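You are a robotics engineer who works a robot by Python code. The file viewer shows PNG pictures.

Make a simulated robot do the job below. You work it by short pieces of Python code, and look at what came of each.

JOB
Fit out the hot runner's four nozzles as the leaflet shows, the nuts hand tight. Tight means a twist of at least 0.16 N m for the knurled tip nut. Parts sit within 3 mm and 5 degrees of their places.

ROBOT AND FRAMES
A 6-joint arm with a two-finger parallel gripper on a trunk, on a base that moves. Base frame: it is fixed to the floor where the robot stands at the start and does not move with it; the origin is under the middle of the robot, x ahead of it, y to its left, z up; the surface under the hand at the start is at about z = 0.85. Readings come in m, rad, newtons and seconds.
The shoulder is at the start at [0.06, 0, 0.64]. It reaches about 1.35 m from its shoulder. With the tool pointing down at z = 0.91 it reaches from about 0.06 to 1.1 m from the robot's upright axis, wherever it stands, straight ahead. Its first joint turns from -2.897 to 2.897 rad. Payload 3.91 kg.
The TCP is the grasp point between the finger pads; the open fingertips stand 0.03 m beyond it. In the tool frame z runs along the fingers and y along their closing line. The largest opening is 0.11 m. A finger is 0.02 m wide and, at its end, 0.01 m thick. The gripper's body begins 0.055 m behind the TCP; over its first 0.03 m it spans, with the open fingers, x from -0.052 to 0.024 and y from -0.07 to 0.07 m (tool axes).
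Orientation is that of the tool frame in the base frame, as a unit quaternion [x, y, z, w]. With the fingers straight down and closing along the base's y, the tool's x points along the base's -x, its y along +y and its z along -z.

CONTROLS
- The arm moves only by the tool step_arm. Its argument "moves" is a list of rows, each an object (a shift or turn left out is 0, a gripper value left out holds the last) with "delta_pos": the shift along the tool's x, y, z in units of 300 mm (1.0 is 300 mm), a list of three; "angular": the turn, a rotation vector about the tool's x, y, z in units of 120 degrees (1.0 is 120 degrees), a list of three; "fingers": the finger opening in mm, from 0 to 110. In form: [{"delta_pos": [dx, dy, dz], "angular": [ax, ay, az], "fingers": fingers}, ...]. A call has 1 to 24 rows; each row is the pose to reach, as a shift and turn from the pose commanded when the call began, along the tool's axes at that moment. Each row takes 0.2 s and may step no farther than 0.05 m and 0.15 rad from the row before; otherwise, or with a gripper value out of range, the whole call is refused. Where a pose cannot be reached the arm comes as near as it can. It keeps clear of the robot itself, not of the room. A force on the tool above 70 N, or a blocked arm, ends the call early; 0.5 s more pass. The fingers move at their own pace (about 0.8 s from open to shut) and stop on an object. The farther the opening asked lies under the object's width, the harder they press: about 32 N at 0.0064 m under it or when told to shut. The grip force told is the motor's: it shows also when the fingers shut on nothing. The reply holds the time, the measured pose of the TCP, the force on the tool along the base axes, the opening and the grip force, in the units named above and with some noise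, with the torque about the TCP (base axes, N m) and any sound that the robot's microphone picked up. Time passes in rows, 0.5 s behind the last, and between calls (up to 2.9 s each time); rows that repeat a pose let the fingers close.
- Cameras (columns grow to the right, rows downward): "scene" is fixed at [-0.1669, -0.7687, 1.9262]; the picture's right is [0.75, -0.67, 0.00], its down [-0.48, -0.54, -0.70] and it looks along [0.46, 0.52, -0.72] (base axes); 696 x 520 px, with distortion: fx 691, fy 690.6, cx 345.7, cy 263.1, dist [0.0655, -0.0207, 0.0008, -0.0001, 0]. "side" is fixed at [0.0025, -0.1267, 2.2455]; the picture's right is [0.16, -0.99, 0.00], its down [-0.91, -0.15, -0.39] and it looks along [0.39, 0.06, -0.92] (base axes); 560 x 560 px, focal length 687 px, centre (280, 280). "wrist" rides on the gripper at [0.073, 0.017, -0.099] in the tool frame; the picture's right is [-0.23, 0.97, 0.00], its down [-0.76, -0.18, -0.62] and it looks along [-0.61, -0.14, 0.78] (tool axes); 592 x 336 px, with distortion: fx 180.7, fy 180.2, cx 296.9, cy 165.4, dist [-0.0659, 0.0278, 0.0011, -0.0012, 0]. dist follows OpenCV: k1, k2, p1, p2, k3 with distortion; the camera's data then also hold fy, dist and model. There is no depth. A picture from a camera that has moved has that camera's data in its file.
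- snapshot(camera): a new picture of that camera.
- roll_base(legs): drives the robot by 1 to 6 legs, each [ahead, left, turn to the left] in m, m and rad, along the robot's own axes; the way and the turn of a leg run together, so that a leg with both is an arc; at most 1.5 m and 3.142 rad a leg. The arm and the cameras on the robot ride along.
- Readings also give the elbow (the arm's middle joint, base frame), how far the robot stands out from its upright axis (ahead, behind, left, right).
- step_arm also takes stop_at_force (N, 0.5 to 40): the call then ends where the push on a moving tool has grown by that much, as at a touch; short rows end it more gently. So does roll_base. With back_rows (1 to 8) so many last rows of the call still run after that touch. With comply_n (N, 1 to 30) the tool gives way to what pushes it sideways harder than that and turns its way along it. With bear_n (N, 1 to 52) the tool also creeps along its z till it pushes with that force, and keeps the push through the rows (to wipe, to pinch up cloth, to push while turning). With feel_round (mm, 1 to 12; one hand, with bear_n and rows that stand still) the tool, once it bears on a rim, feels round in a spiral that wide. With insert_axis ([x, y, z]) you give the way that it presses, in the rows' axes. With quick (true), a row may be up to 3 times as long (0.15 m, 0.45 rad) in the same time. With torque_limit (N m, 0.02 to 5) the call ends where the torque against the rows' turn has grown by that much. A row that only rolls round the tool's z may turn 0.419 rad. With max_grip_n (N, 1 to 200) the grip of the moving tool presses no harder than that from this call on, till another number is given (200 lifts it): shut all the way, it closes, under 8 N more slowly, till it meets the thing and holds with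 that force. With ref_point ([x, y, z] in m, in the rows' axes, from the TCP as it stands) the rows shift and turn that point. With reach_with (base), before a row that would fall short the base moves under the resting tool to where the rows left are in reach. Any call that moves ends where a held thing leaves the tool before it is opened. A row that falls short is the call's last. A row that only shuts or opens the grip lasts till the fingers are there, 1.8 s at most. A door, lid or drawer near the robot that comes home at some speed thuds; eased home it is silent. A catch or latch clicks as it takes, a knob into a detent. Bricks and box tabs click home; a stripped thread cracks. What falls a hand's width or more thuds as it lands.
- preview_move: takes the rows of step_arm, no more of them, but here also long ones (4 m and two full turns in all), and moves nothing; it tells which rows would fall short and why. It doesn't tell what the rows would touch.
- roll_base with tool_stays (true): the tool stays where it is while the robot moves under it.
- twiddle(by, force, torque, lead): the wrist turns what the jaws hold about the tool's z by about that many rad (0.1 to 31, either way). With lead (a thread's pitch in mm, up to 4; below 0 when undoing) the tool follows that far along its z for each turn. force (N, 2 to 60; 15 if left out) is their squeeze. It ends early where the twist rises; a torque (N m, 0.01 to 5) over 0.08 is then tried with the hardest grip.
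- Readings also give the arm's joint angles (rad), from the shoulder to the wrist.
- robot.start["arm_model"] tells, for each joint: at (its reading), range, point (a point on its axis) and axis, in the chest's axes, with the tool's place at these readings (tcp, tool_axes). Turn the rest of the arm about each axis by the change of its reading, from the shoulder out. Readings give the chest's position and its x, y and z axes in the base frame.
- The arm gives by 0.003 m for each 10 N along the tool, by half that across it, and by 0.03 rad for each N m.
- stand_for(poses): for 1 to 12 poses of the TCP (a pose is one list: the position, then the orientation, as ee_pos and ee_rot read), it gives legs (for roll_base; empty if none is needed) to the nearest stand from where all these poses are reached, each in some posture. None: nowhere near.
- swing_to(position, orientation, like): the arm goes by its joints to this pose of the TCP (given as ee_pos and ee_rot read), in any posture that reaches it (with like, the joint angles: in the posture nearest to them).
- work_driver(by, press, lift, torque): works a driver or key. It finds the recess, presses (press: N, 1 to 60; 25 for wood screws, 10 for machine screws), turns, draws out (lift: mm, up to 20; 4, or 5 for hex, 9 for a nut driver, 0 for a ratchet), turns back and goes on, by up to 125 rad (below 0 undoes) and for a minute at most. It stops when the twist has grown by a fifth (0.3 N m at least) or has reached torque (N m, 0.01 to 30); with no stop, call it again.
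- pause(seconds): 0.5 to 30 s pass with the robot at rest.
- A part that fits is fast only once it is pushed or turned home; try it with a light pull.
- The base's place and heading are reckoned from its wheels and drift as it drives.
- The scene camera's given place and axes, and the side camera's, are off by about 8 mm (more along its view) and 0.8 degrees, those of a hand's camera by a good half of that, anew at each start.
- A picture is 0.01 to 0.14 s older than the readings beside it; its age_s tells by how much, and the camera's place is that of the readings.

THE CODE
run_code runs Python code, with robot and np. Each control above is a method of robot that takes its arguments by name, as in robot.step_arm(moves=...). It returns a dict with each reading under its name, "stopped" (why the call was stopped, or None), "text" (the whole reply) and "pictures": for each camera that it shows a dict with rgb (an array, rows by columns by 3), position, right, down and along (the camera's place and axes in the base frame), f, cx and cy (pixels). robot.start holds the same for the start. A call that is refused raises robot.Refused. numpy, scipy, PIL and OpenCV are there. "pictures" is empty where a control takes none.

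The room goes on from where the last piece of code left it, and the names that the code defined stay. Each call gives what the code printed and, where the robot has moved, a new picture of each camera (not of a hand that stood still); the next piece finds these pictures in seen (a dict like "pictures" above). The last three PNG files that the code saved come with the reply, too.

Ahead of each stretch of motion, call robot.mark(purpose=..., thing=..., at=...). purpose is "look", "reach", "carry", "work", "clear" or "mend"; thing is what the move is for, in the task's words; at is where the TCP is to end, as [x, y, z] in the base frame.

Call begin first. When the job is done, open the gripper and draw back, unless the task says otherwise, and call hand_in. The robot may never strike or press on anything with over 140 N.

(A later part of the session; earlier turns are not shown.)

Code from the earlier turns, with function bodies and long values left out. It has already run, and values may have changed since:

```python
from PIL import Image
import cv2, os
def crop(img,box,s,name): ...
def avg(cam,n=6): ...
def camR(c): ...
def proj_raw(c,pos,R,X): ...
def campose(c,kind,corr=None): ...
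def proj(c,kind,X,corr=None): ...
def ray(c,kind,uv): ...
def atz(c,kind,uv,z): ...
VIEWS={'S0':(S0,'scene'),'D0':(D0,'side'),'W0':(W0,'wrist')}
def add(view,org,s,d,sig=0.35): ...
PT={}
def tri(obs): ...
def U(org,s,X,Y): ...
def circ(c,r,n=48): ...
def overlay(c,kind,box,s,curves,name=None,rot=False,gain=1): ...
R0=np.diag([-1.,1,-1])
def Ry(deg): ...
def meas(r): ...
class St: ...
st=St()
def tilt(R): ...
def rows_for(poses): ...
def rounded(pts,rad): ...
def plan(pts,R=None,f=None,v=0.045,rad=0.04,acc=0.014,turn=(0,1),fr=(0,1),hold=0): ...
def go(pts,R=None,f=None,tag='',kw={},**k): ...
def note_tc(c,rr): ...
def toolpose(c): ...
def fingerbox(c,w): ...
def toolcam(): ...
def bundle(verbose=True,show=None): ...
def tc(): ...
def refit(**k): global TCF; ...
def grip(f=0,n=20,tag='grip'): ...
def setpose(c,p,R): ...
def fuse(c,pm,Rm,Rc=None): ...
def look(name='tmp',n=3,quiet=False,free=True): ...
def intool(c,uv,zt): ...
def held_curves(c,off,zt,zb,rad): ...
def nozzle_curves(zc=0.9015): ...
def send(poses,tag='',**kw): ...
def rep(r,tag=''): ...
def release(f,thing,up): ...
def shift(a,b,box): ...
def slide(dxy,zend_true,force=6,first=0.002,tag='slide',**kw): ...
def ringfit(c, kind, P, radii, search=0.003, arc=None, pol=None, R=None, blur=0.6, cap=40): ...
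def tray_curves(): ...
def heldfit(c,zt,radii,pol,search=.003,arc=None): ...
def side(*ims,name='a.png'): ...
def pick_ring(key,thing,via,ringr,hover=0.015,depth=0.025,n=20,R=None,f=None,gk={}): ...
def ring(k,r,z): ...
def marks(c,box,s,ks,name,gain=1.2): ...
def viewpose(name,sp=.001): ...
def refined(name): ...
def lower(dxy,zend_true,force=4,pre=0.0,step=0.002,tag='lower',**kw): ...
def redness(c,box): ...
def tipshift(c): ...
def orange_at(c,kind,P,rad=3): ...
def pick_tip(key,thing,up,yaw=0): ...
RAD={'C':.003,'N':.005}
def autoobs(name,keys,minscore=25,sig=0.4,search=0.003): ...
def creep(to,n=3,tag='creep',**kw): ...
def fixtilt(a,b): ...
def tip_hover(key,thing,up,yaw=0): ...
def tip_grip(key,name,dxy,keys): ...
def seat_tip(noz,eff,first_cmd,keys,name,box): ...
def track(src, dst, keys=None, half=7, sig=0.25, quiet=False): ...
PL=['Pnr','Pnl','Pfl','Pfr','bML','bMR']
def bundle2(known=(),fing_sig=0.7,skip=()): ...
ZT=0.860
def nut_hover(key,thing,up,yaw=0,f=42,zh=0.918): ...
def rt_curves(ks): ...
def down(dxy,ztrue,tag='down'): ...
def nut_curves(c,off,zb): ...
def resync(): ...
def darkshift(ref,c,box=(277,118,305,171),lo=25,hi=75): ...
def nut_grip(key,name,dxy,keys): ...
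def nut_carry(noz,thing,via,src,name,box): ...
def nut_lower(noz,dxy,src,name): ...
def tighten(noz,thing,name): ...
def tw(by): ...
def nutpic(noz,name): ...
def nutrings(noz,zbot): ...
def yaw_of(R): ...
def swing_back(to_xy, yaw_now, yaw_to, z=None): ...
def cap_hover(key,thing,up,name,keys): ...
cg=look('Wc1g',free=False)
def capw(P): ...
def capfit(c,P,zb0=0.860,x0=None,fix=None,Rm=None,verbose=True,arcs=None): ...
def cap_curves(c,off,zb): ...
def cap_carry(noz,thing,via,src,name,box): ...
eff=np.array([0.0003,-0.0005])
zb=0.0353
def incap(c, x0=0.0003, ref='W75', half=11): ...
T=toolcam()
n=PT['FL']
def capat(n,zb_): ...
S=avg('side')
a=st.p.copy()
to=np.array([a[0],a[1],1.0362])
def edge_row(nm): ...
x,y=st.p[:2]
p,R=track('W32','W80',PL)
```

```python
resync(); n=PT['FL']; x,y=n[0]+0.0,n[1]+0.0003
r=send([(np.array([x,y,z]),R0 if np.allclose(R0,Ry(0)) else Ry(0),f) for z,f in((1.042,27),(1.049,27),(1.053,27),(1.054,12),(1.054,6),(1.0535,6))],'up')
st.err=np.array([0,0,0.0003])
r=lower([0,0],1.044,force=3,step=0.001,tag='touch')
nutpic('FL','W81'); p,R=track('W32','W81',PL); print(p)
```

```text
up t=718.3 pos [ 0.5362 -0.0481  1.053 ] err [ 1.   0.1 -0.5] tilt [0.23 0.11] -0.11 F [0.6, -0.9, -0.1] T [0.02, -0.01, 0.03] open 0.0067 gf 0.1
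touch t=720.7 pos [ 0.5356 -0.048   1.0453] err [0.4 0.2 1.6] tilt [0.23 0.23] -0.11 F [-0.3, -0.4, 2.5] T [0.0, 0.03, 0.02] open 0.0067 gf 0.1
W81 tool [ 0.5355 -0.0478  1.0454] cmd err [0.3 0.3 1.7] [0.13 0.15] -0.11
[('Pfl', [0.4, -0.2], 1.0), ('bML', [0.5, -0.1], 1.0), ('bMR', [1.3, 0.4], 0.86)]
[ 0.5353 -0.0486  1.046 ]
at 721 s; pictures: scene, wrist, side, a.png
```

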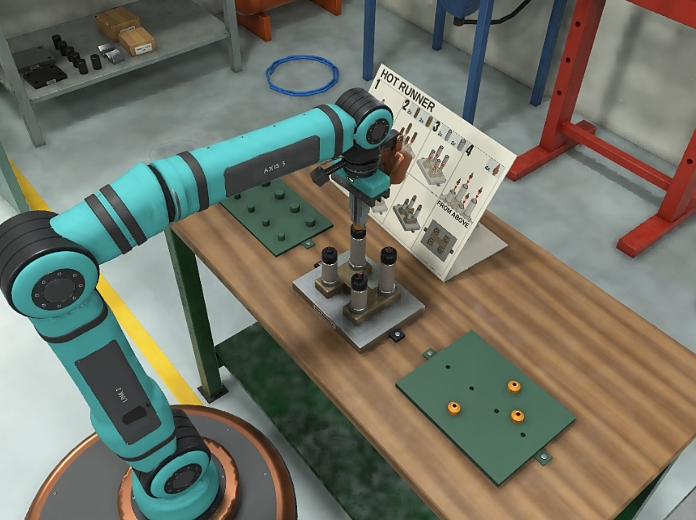

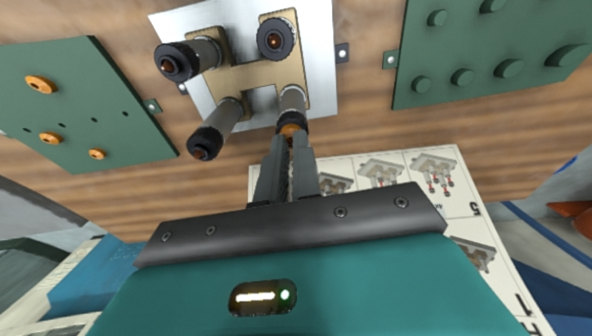

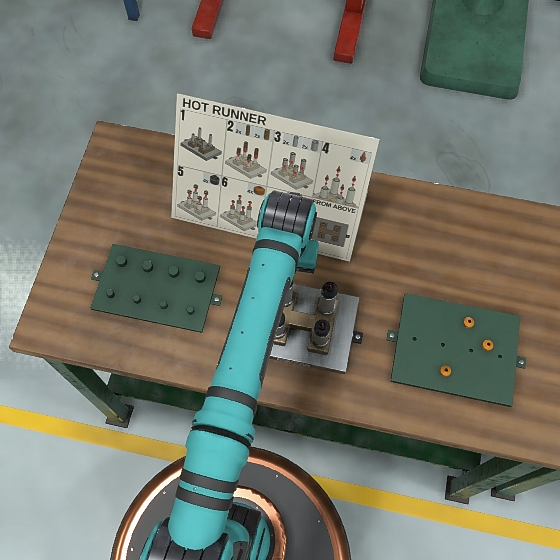

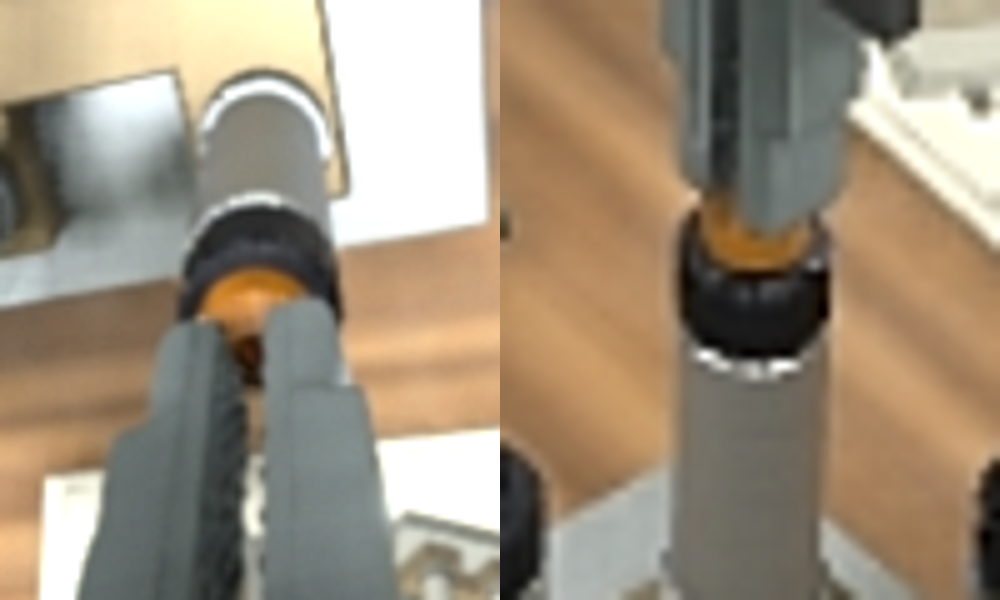

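```python
a=st.p.copy()
r=send([(a+[0,0,-dz],st.R,None) for dz in (.002,.004,.006,.008,.010,.011,.011,.011)],'press',stop_at_force=36)
print(r['text'])
nutpic('FL','W82'); p,R=track('W32','W82',PL); print(p)
```

```text
press t=722.5 pos [ 0.5353 -0.0479  1.0451] err [ 0.1  0.3 12.4] tilt [0.69 0.11] 0.0 F [5.5, -1.5, 34.0] T [-0.02, -0.12, -0.02] open 0.0067 gf 0.0
    ['mean force: [5.96, -1.73, 33.03]']
time_s: 722.5
ee_pos: [0.5353, -0.0479, 1.0451]
ee_rot: [0.0, 1.0, 0.001, 0.006]
contact_force: [5.5, -1.5, 34.0]
mean force: [5.96, -1.73, 33.03]
torque: [-0.02, -0.12, -0.02]
opening: 0.0067
grasp_force: 0.0
joint angles: [0.101, -0.204, 0.0, 1.82, 0.002, 1.513, -0.099]
elbow: [-0.0125, 0.0077, 1.2316]
joints allow a turn about the tool's z of: [2.967, -2.793]
robot x, y, heading: [-0.0015, -0.0027, 0.0]
stands out: [0.645, 0.305, 0.305, 0.305]
chest position: [0.0602, -0.0004, 0.639]
chest axes: [[1.0, 0.0, -0.0009], [0.0, 1.0, 0.0001], [0.0009, -0.0001, 1.0]]
W82 tool [ 0.5353 -0.0481  1.0456] cmd err [ 0.1  0.1 12.9] [ 0.69 -0.01] -0.0
[('Pfl', [0.2, -0.1], 1.0), ('bML', [0.1, -0.2], 0.99), ('bMR', 'lost', 0.79)]
[ 0.5354 -0.0482  1.0456]
at 723 s; pictures: scene, wrist, side, a.png
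```

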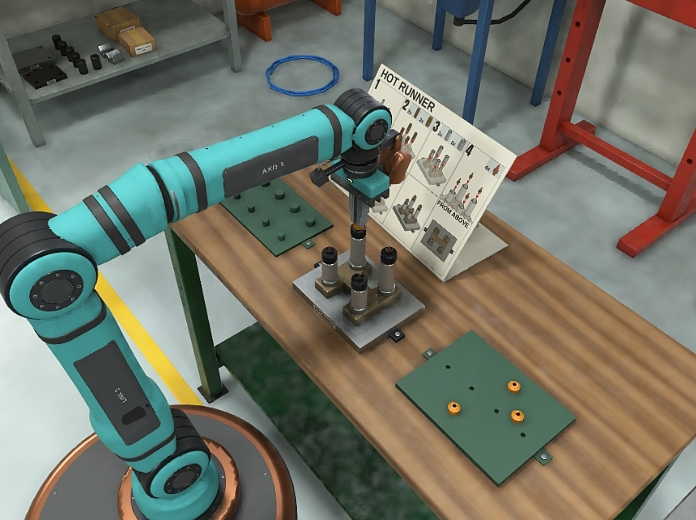

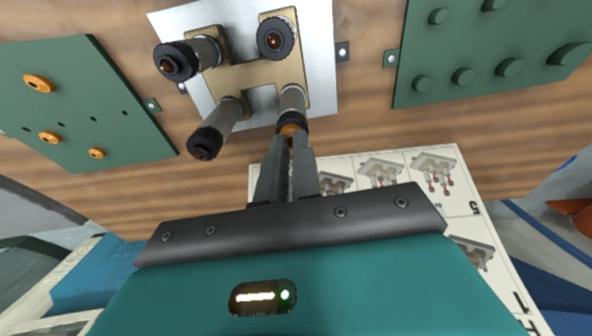

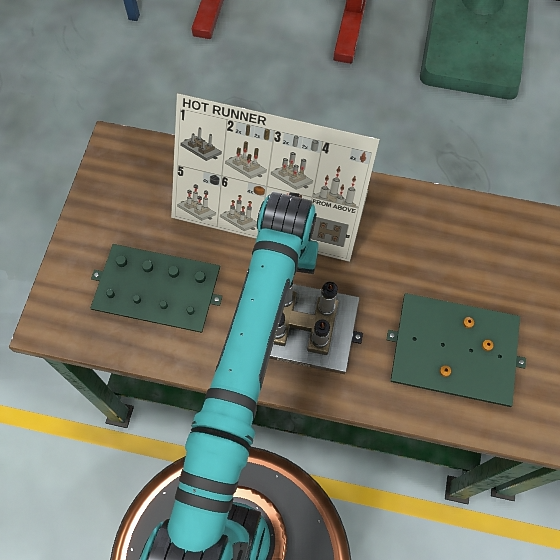

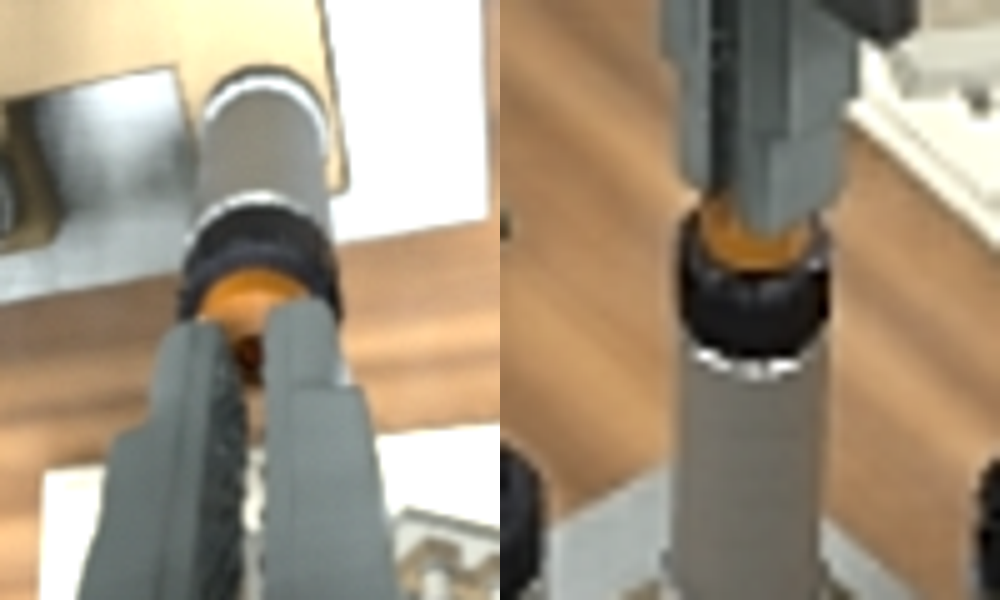

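```python
n=PT['FL']; x,y=n[0],n[1]+0.0003
robot.mark(purpose='reach',thing='first cap',at=[x,y,1.0365])
r=send([(np.array([x,y,z]),Ry(0),f) for z,f in((1.042,6),(1.048,6),(1.050,30),(1.049,30),(1.044,30),(1.039,30),(1.0365,30))],'regrip')
grip(0,32)
c=look('W83',free=False); p,R=track('W32','W83',PL); print(p,edge_row('W83'))
robot.mark(purpose='work',thing='first cap',at=[x,y,1.039])
a=st.p.copy()
r=send([(a+[0,0,dz],st.R,None) for dz in (.001,.002,.003,.003,.003)],'pull')
nutpic('FL','W84'); p,R=track('W32','W84',PL); print(p,edge_row('W84'))
```

```text
regrip t=724.3 pos [ 0.5353 -0.0477  1.0375] err [0.1 0.5 1. ] tilt [0.11 0.11] -0.23 F [-0.5, -0.7, 0.4] T [-0.04, 0.02, -0.01] open 0.0307 gf 0.0
grip t=724.9 pos [ 0.535  -0.0481  1.0373] err [-0.2  0.1  0.8] tilt [0.11 0.11] -0.23 F [-0.5, 0.1, -0.5] T [-0.05, -0.01, -0.01] open 0.0204 gf 32.3
    ['mean force: [-0.01, -0.53, 0.07]']
W83 tool [ 0.5345 -0.0481  1.0369] cmd err [-0.8  0.1  0.4] [0.12 0.06] -0.17
[('Pfl', [-0.1, -0.0], 1.0), ('bML', [-0.2, -0.2], 0.99), ('bMR', 'lost', 0.84)]
[ 0.5347 -0.0479  1.0369] 129.91637629270554
pull t=726.0 pos [ 0.5348 -0.0482  1.0385] err [-0.4 -0.  -1. ] tilt [0. 0.] -0.23 F [-0.6, -2.6, -1.8] T [-0.04, 0.0, -0.04] open 0.0204 gf 32.3
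    ['mean force: [-0.55, -2.01, -0.76]']
W84 tool [ 0.5351 -0.0479  1.0384] cmd err [-0.2  0.3 -1.1] [ 0.01 -0.06] -0.17
[('Pfl', [-0.0, 0.1], 1.0), ('bML', [-0.1, 0.2], 0.99), ('bMR', 'lost', 0.84)]
[ 0.5349 -0.0477  1.0384] 129.94043892621994
at 726 s; pictures: scene, wrist, side, a.png
```

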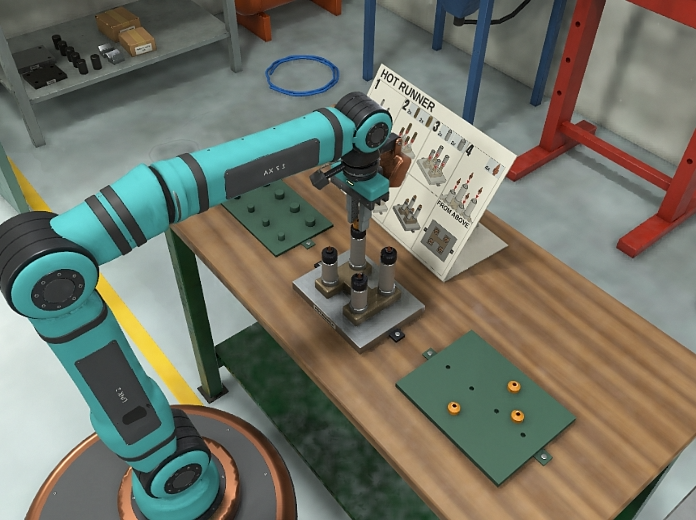

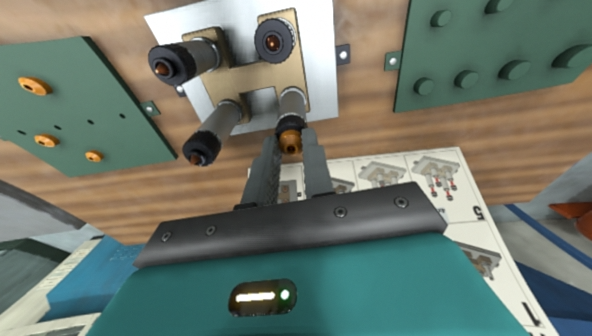

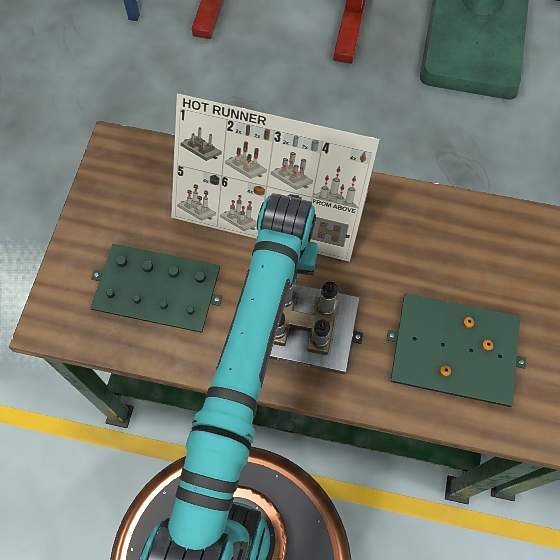

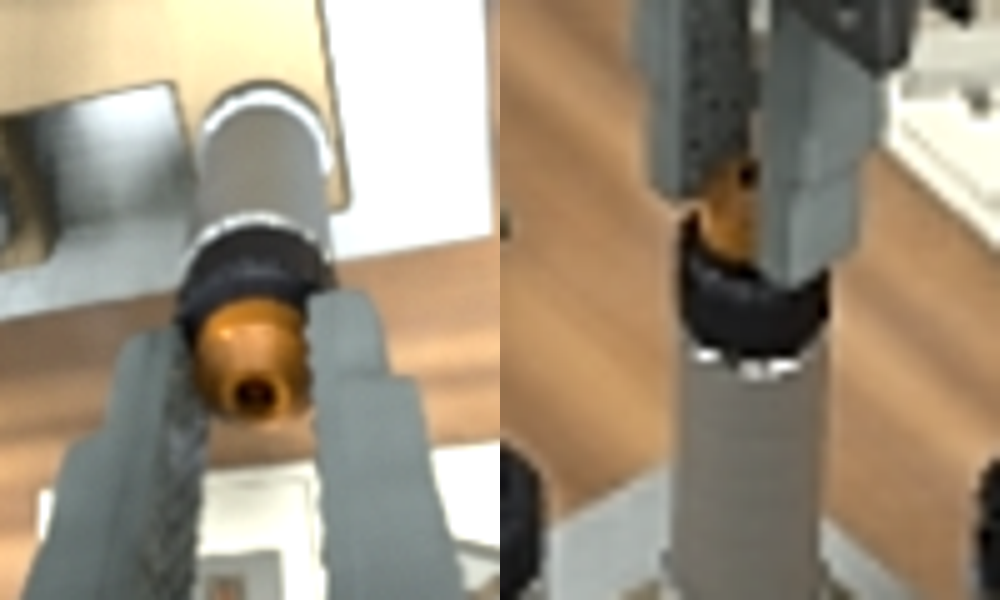

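```python
c=VIEWS['W84'][0]
im1=overlay(c,'wrist',(265,110,318,165),10,cap_curves(c,[-0.0003,-0.0005],0.0361),gain=1.4)
robot.mark(purpose='carry',thing='first cap',at=[x,y,1.0365])
r=creep([st.p[0]+0.0002,st.p[1]-0.0004,1.0358],n=3,tag='set',stop_at_force=4)
release(30,'first cap',1.09)
c=look('W85',free=False); p,R=track('W32','W85',PL); print(p,edge_row('W85'))
Sx=avg('scene'); u,v=proj(Sx,'scene',PT['FL'])[0].round().astype(int)
side(im1,overlay(refined('W85'),'wrist',(265,110,318,165),10,capat(n,1.0008),gain=1.4),overlay(Sx,'scene',(u-20,v-27,u+20,v+28),10,[],gain=1.3))
```

```text
set t=727.4 pos [ 0.5349 -0.0487  1.0365] err [-0.5 -0.1  0.7] tilt [0.12 0.23] -0.23 F [0.5, 0.9, 0.2] T [0.05, -0.02, -0.02] open 0.0204 gf 31.7
    ["stopped in row 3: the force on the tool changed by as much as was asked; the commanded pose now lies on the row's line, as far along as the tool got"]
open t=728.1 pos [ 0.5351 -0.0491  1.0365] err [-0.3 -0.5  0. ] tilt [0.12 0.23] -0.23 F [0.0, -0.7, -0.2] T [-0.01, 0.0, -0.02] open 0.0306 gf 0.0
    ['mean force: [0.27, 0.35, 0.0]']
W85 tool [ 0.5345 -0.0488  1.0366] cmd err [-0.9 -0.2  0.1] [0.08 0.12] -0.18
[('Pfl', [-0.2, -0.2], 1.0), ('bML', [-0.1, -0.2], 1.0), ('bMR', 'lost', 0.84)]
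[ 0.5349 -0.0486  1.0368] 129.66720777750015
at 728 s; pictures: scene, wrist, side, a.png
```

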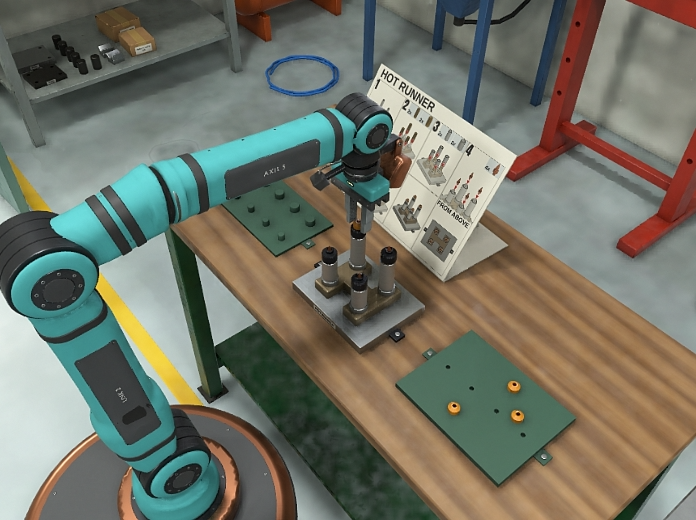

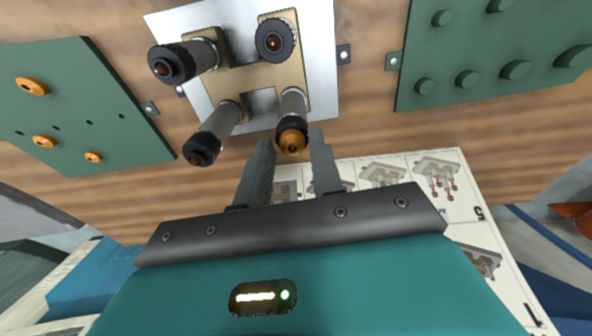

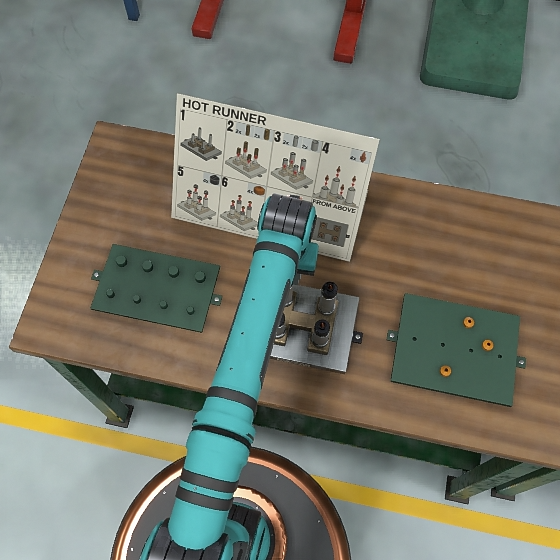

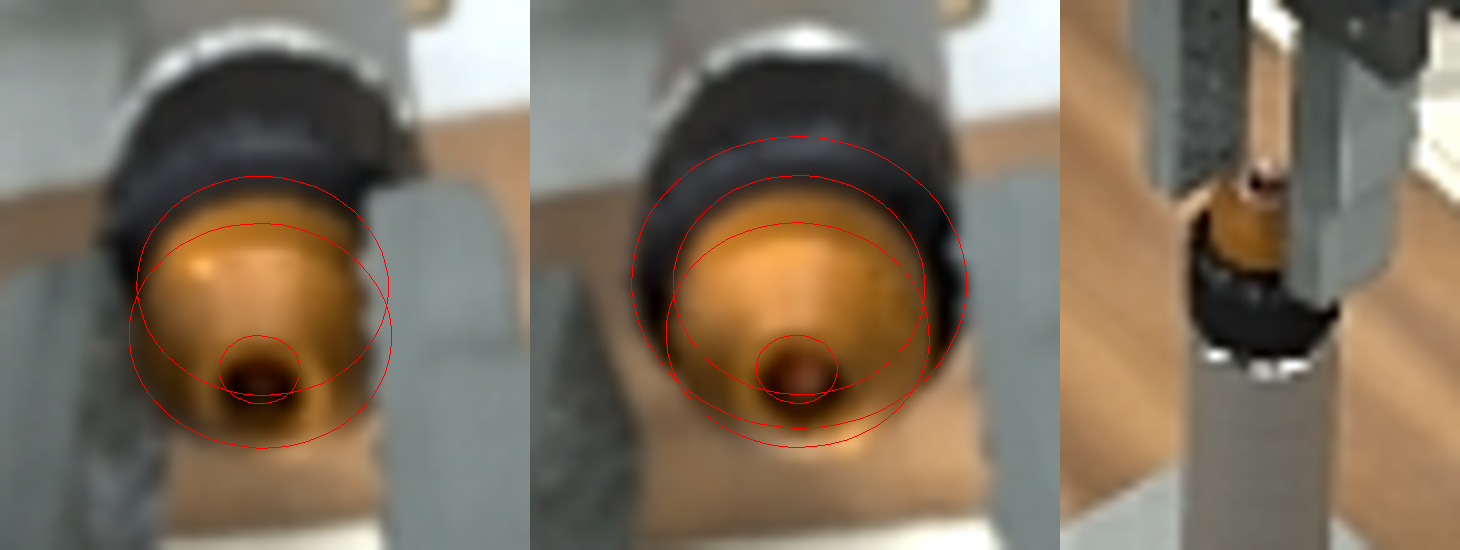

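```python
from scipy.ndimage import map_coordinates
def ortho(c,P,half=0.022,s=12000,gain=1.5,curves=[]):
    # picture resampled on the horizontal plane through P (up = -x, right = +y)
    N=int(2*half*s); g=np.linspace(-half,half,N); X,Y=np.meshgrid(g,g,indexing='ij')
    Q=np.stack([P[0]+X,P[1]+Y,P[2]+0*X],-1).reshape(-1,3); uv=proj(c,'wrist',Q)
    im=np.stack([map_coordinates(c['rgb'][...,k].astype(float),uv[:,::-1].T,order=3,mode='nearest') for k in range(3)],-1).reshape(N,N,3)
    im=np.clip(im*gain,0,255).astype(np.uint8).copy(); cam=np.array(c['position'])
    for cv in curves:
        cv=np.array(cv); t=(P[2]-cam[2])/(cv[:,2]-cam[2]); q=cam+(cv-cam)*t[:,None]
        pts=np.stack([(q[:,1]-P[1]+half)*s,(q[:,0]-P[0]+half)*s],1)
        cv2.polylines(im,[np.round(pts*8).astype(np.int32)],True,(0,255,0),1,cv2.LINE_AA,3)
    return Image.fromarray(im)
P=n+[0.003,0,.011]
cv_=capat(n,1.0008)+[circ(n+[0,0,-.0086],.0146)]
side(*[ortho(refined(k),P,half=.024,s=9000,curves=cv_) for k in ('W80','W81','W85')])
```

```text
at 728 s; pictures: a.png
```

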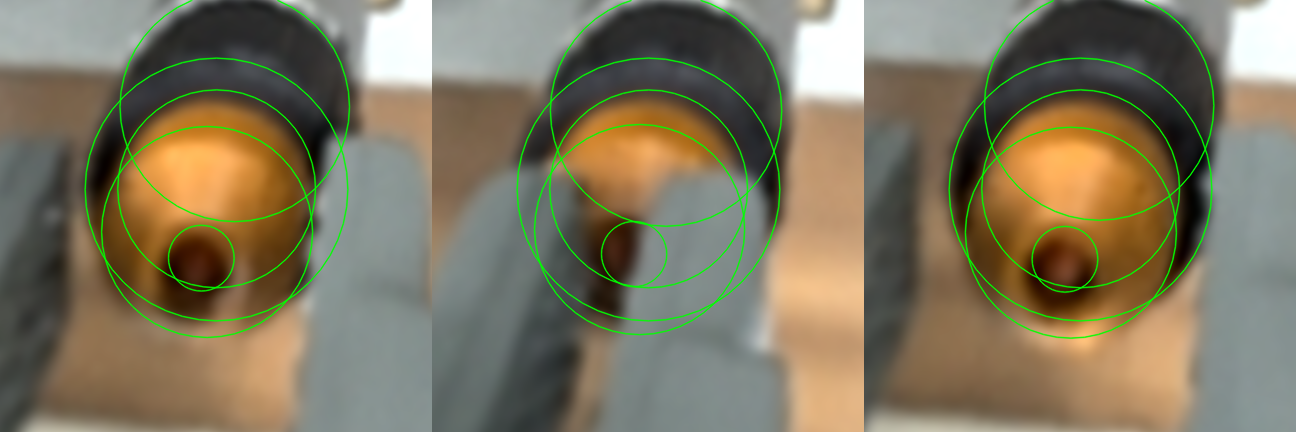

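```python
print(RAD)
p,d=cap_hover('C2','second cap',1.09,'W86',['C2','C3','C4'])
print(d*1000)
c=refined('W86'); u,v=proj(c,'wrist',PT['C2'])[0].round().astype(int)
def capw(P): return [circ([P[0],P[1],z],r) for z,r in((.873,.0033),(.8684,.011),(.860,.011))]
Sx=avg('scene'); us,vs=proj(Sx,'scene',PT['FL'])[0].round().astype(int)
side(overlay(c,'wrist',(u-40,v-30,u+40,v+30),9,capw(PT['C2']),gain=1.2),overlay(Sx,'scene',(us-20,vs-25,us+20,vs+20),12,[],gain=1.3))
```

```text
{'C': 0.003, 'N': 0.005}
 t=732.1 pos [ 0.5543 -0.4413  0.9123] err [-1.5  0.6  0.3] tilt [0.11 0.34] -0.11 F [0.1, -0.3, -0.3] T [-0.03, 0.01, -0.01] open 0.0336 gf 0.1
W86 tool [ 0.5539 -0.4415  0.9121] cmd err [-2.   0.4  0.1] [0.08 0.22] -0.08
[('C2', [-0.4, -0.4], 44), ('C3', [-0.1, -0.7], 66)]
[ 0.5541 -0.441   0.912 ] [-1.7596  0.9145  0.0427] in tool [-0.0017 -0.0011  0.038 ]
[ 1.7596 -0.5145]
at 732 s; pictures: scene, wrist, side, a.png
```

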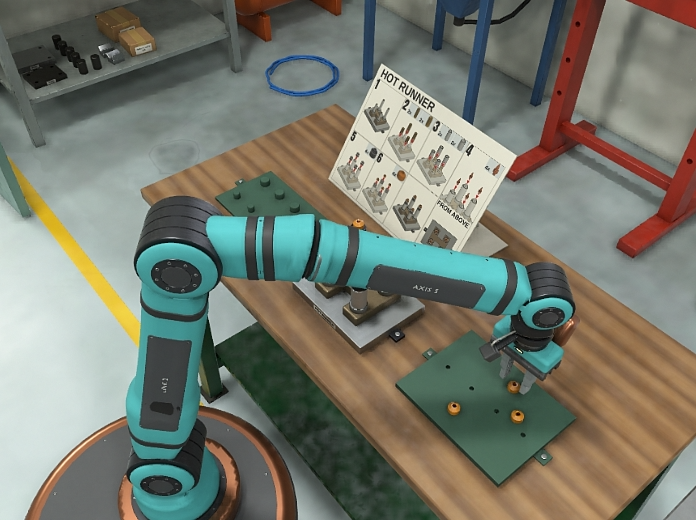

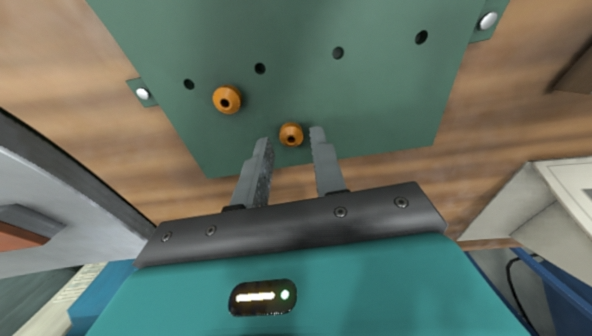

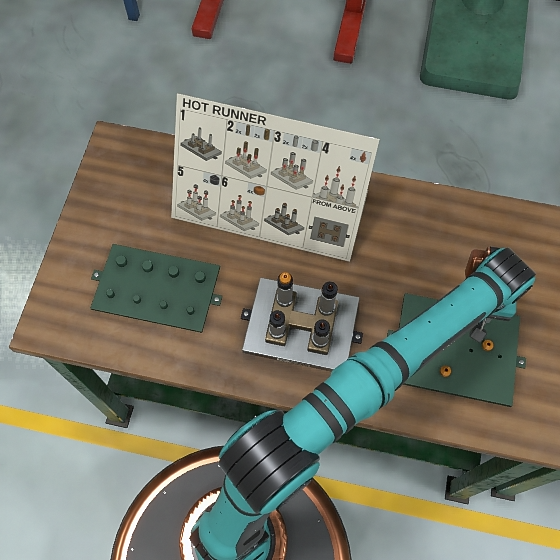

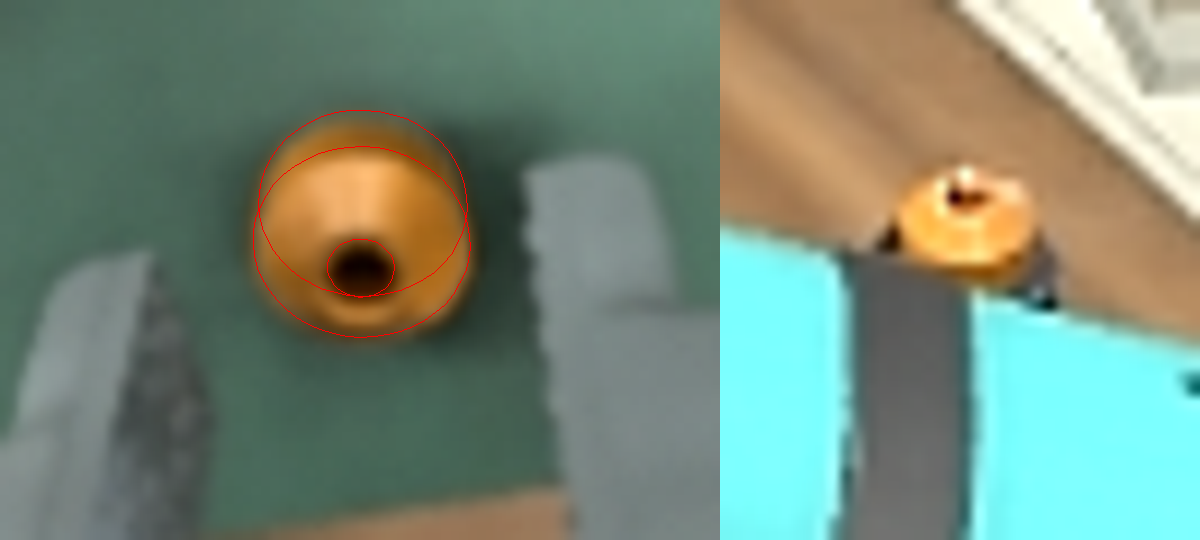

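```python
def cap_take(dxy,name,z=0.8938):
    global cg,eff,zb
    st.err=np.array([0,0,0.0]); down(dxy,z); r=grip(0,32); assert 0.018<r['opening']<0.024, r['opening']
    cg=look(name,free=False); zb=st.tp[2]-ZT
    e,s=heldfit(cg,zb-0.013,[.0033],[1]); eff=np.array([e[0],-0.0005]); print('held',e,s,'zb',zb,'row',edge_row(name),'e by row',1.0+(127.6-edge_row(name)+.555*(35.3-zb*1000))/1.1)
    assert s>20 and abs(e[0])<0.004
print(heldfit(VIEWS['Wc1g'][0],0.0223,[.0033],[1]),edge_row('Wc1g'),edge_row('W80'))
cap_take([0.0004,-0.0003],'Wc2g')
p,d=cap_carry('FR','second cap',[[0.54,-0.3,1.078]],'W37','W87',(225,0,435,180))
print(edge_row('W87'))
```

```text
(array([ 0.0009, -0.0002,  0.0223]), np.float64(38.09936621765657)) 128.38656720519066 127.9404069185257
down t=733.7 pos [ 0.556  -0.4418  0.8934] err [-0.2  0.4 -0.4] tilt [0.11 0.34] -0.11 F [-0.5, -0.7, -0.7] T [-0.02, -0.01, -0.02] open 0.0336 gf 0.1
grip t=734.2 pos [ 0.5562 -0.4421  0.8939] err [-0.   0.1  0.1] tilt [0.   0.46] -0.11 F [-0.4, 0.0, 0.1] T [0.0, 0.01, 0.01] open 0.0202 gf 32.2
    ['mean force: [-0.17, 0.21, -0.19]']
Wc2g tool [ 0.5559 -0.4415  0.8938] cmd err [-0.3  0.6  0. ] [0.02 0.42] -0.08
held [ 0.0004 -0.0002  0.0208] 33.264747467727105 zb 0.03380227959128501 row 129.74929177761078 e by row -0.1982335916126987
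 t=737.5 pos [ 0.5311 -0.1364  1.0554] err [ 0.2  1.1 -0.2] tilt [0.   0.11] -0.0 F [-0.2, 0.6, 0.0] T [-0.01, 0.02, 0.0] open 0.0202 gf 32.4
W87 tool [ 0.5307 -0.1366  1.0553] cmd err [-0.2  1.  -0.3] [0.01 0.12] -0.0
[('Pfr', [-0.4, -0.2], 1.0), ('bML', [-1.0, 0.1], 0.99), ('bMR', [-0.4, -0.2], 0.99)]
[ 0.5308 -0.1358  1.0555] err [-0.1473  1.7047 -0.1059] d [ 0.1473 -1.7047]
129.41886794567108
at 738 s; pictures: scene, wrist, side, a.png
```

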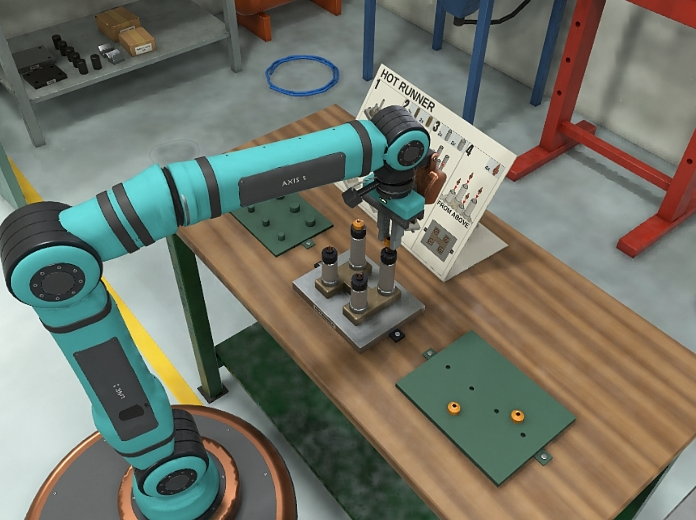

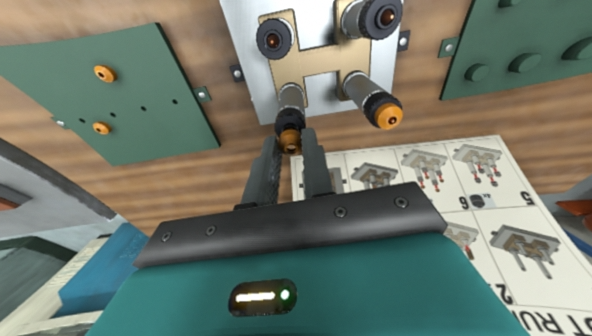

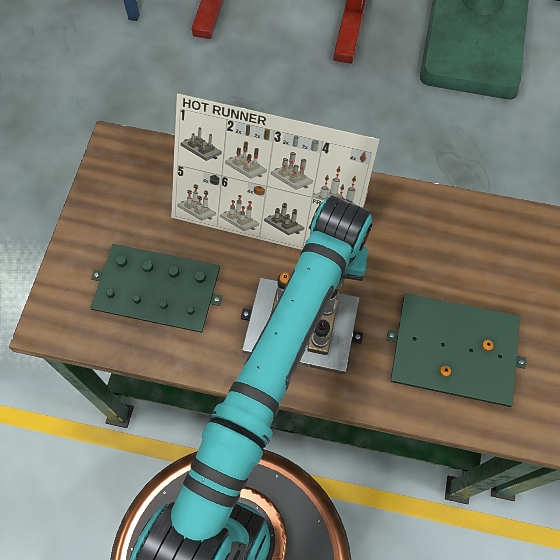

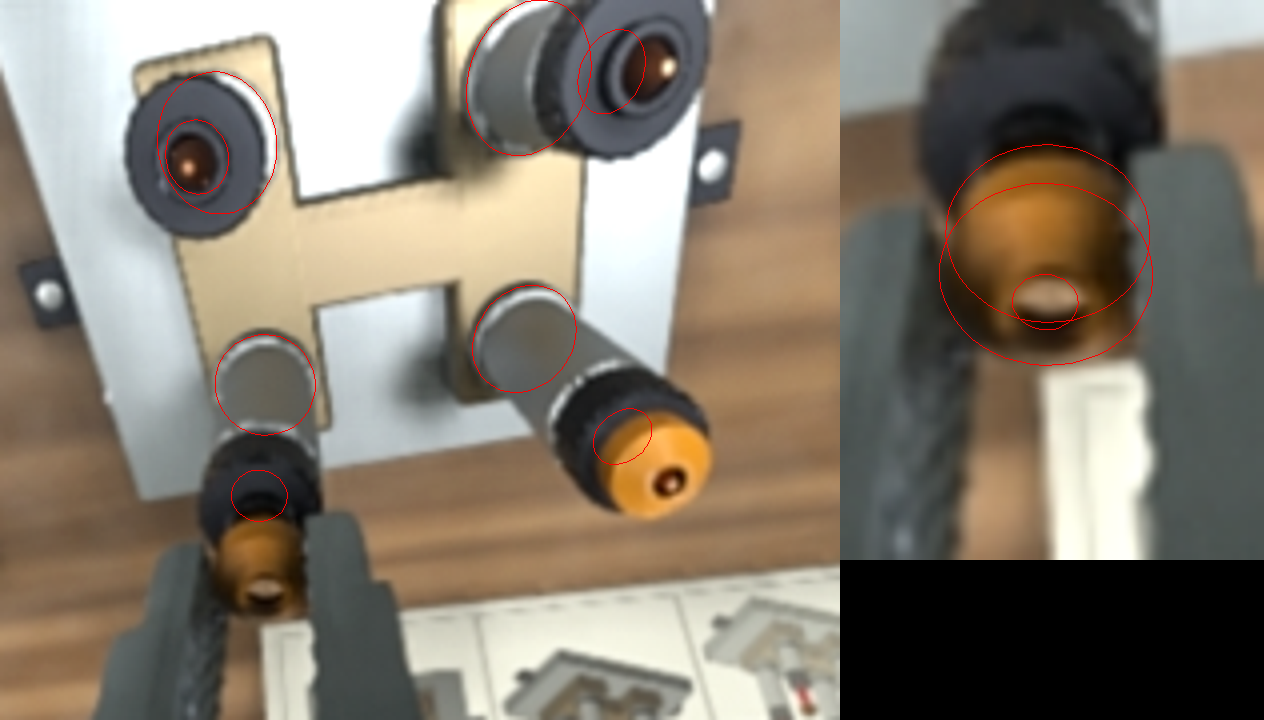

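```python
c=refined('W87'); n=PT['FL']; u,v=proj(c,'wrist',n+[0,0,.012])[0].round().astype(int)
overlay(c,'wrist',(u-28,v-25,u+28,v+25),14,capat(n,1.0008),gain=1.3).save('b.png')
st.err=np.array([0,0,0.0003])
r=lower([0.0,-0.0008],1.033,force=5,pre=0.006,step=0.0015)
nutpic('FR','W88'); p,R=track('W37','W88',PL); print(p,edge_row('W88'))
```

```text
lower t=740.4 pos [ 0.5296 -0.1367  1.0346] err [-1.3  1.6  1.9] tilt [0.11 0.11] 0.0 F [0.8, -0.9, 1.8] T [-0.03, 0.0, -0.02] open 0.0202 gf 33.2
W88 tool [ 0.53   -0.1374  1.0345] cmd err [-0.9  0.9  1.8] [0.12 0.14] -0.06
[('Pfr', [-0.2, -0.7], 1.0), ('bML', [-0.4, -0.3], 0.99), ('bMR', [0.0, -0.7], 0.99)]
[ 0.5305 -0.1374  1.0347] 130.21719455718994
at 740 s; pictures: scene, wrist, side, b.png, a.png
```

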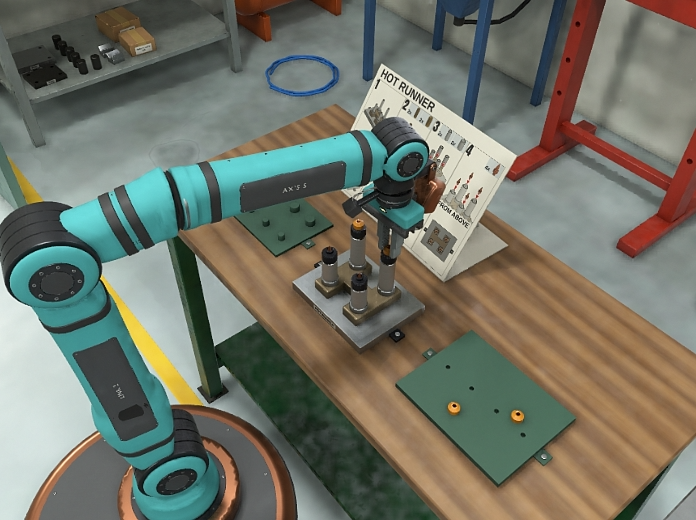

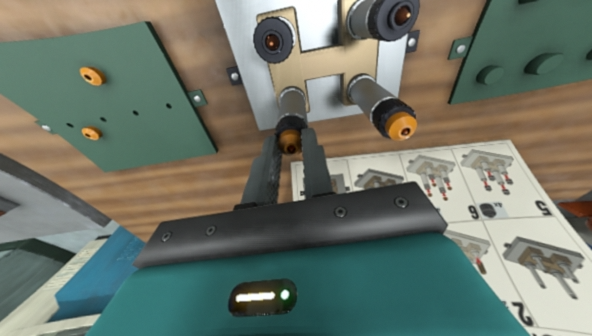

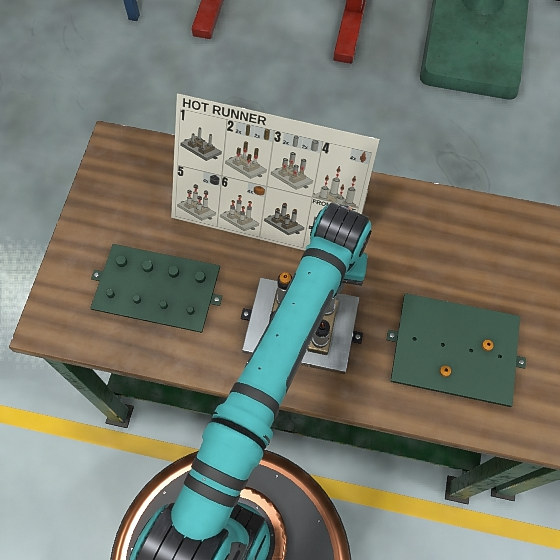

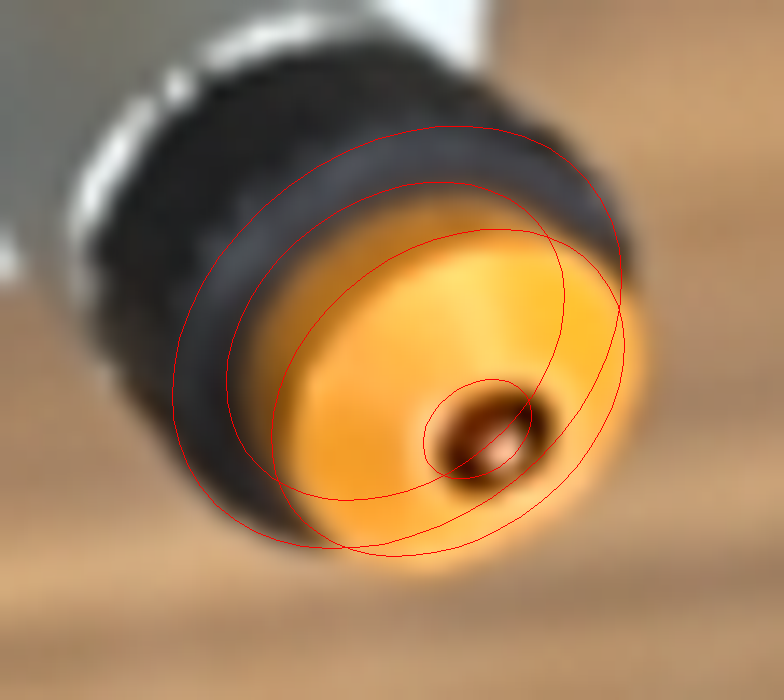

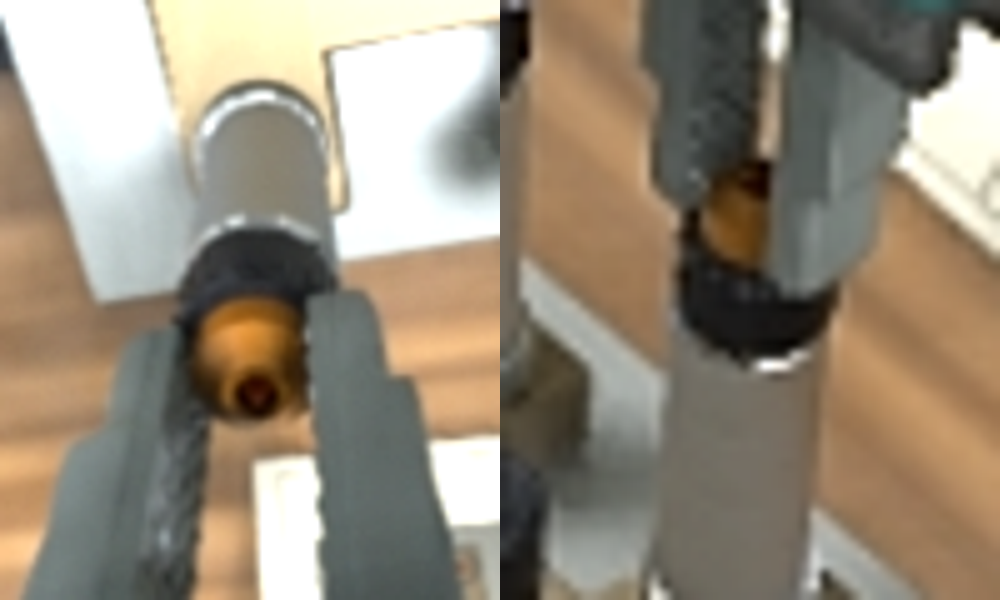

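```python
st.p[2]=1.0343
release(30,'second cap',1.085)
c=look('W89',free=False); p,R=track('W37','W89',PL); print(p,edge_row('W89'))
nf=PT['FR']; nl=PT['FL']
def seatc(n): return capat(n,n[2]+.011)+[circ(n+[0,0,-.0086],.0146)]
side(ortho(refined('W85'),nl+[.003,0,.011],half=.024,s=9000,curves=seatc(nl)),ortho(refined('W89'),nf+[.003,0,.011],half=.024,s=9000,curves=seatc(nf)),ortho(refined('W89'),nl+[.003,0.003,.011],half=.024,s=9000,curves=seatc(nl)))
```

```text
open t=741.5 pos [ 0.5307 -0.1378  1.0341] err [-0.2  0.5 -0.2] tilt [0.   0.11] -0.0 F [0.1, -0.1, 0.6] T [-0.02, -0.01, 0.0] open 0.0305 gf 0.1
    ['mean force: [-0.12, -0.21, 0.44]']
W89 tool [ 0.5307 -0.1381  1.0345] cmd err [-0.2  0.2  0.2] [0.01 0.18] 0.03
[('Pfr', [-0.5, 0.0], 1.0), ('bML', [-0.6, 0.2], 0.99), ('bMR', [-0.7, 0.1], 0.99)]
[ 0.5307 -0.1374  1.0338] 130.3956692814827
at 741 s; pictures: scene, wrist, side, a.png
```

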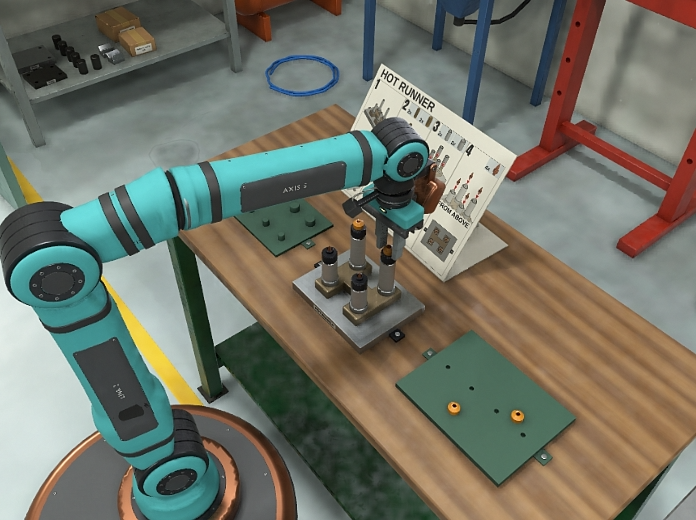

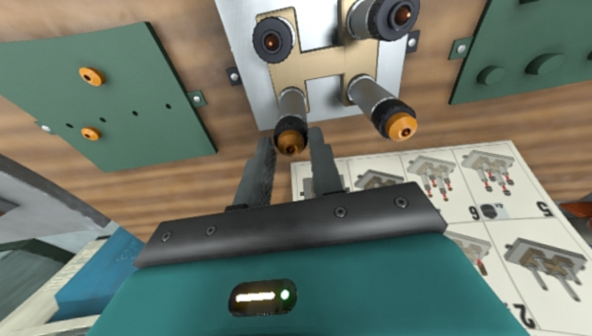

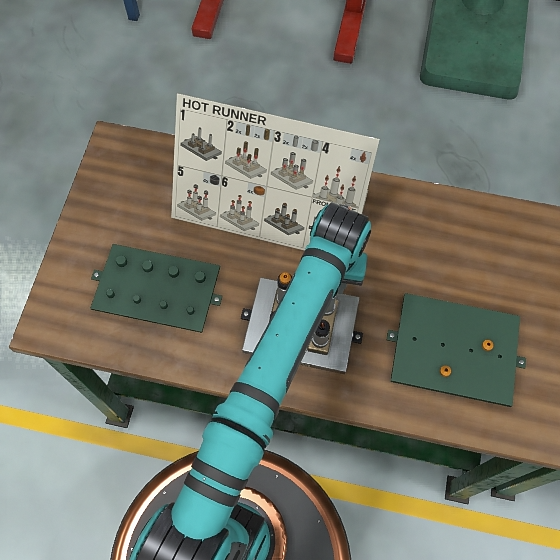

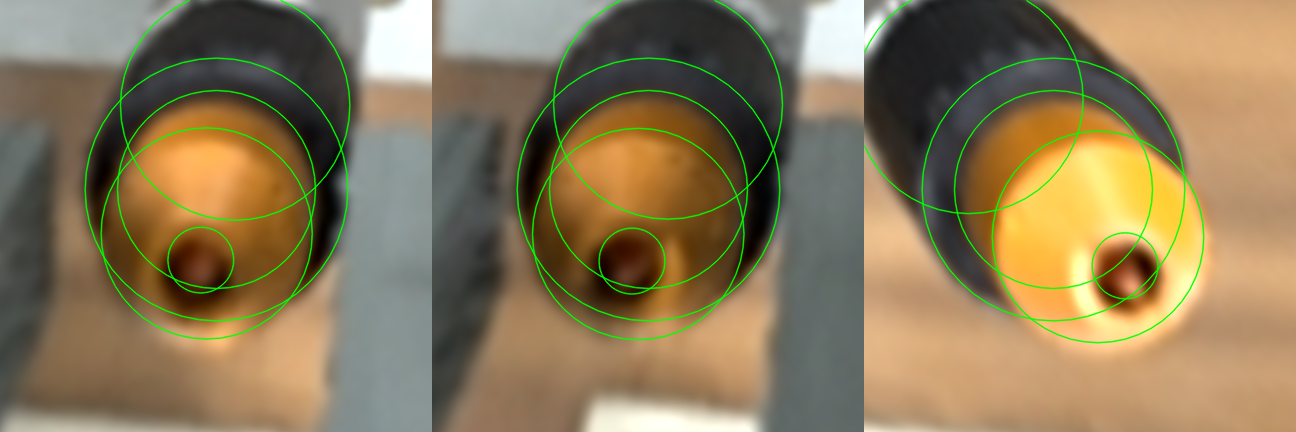

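```python
p,d=cap_hover('C3','third cap',1.085,'W90',['C3','C4'])
print(d*1000)
c=refined('W90'); u,v=proj(c,'wrist',PT['C3'])[0].round().astype(int)
side(overlay(c,'wrist',(u-40,v-30,u+40,v+30),9,capw(PT['C3']),gain=1.2))
```

```text
t=745.2 pos [ 0.511  -0.4846  0.9127] err [-0.6 -0.8  0.7] tilt [0.11 0.11] 0.0 F [0.2, -0.4, 0.1] T [-0.01, 0.01, 0.01] open 0.0343 gf 0.1
W90 tool [ 0.5101 -0.485   0.9124] cmd err [-1.5 -1.2  0.4] [0.05 0.13] 0.0
[('C3', [-0.1, -0.5], 42), ('C4', [-0.1, 0.5], 80)]
[ 0.5103 -0.485   0.9118] [-1.2522 -1.1999 -0.2242] in tool [-0.0012  0.0011  0.0376]
[1.2522 1.5999]
at 745 s; pictures: scene, wrist, side, a.png
```

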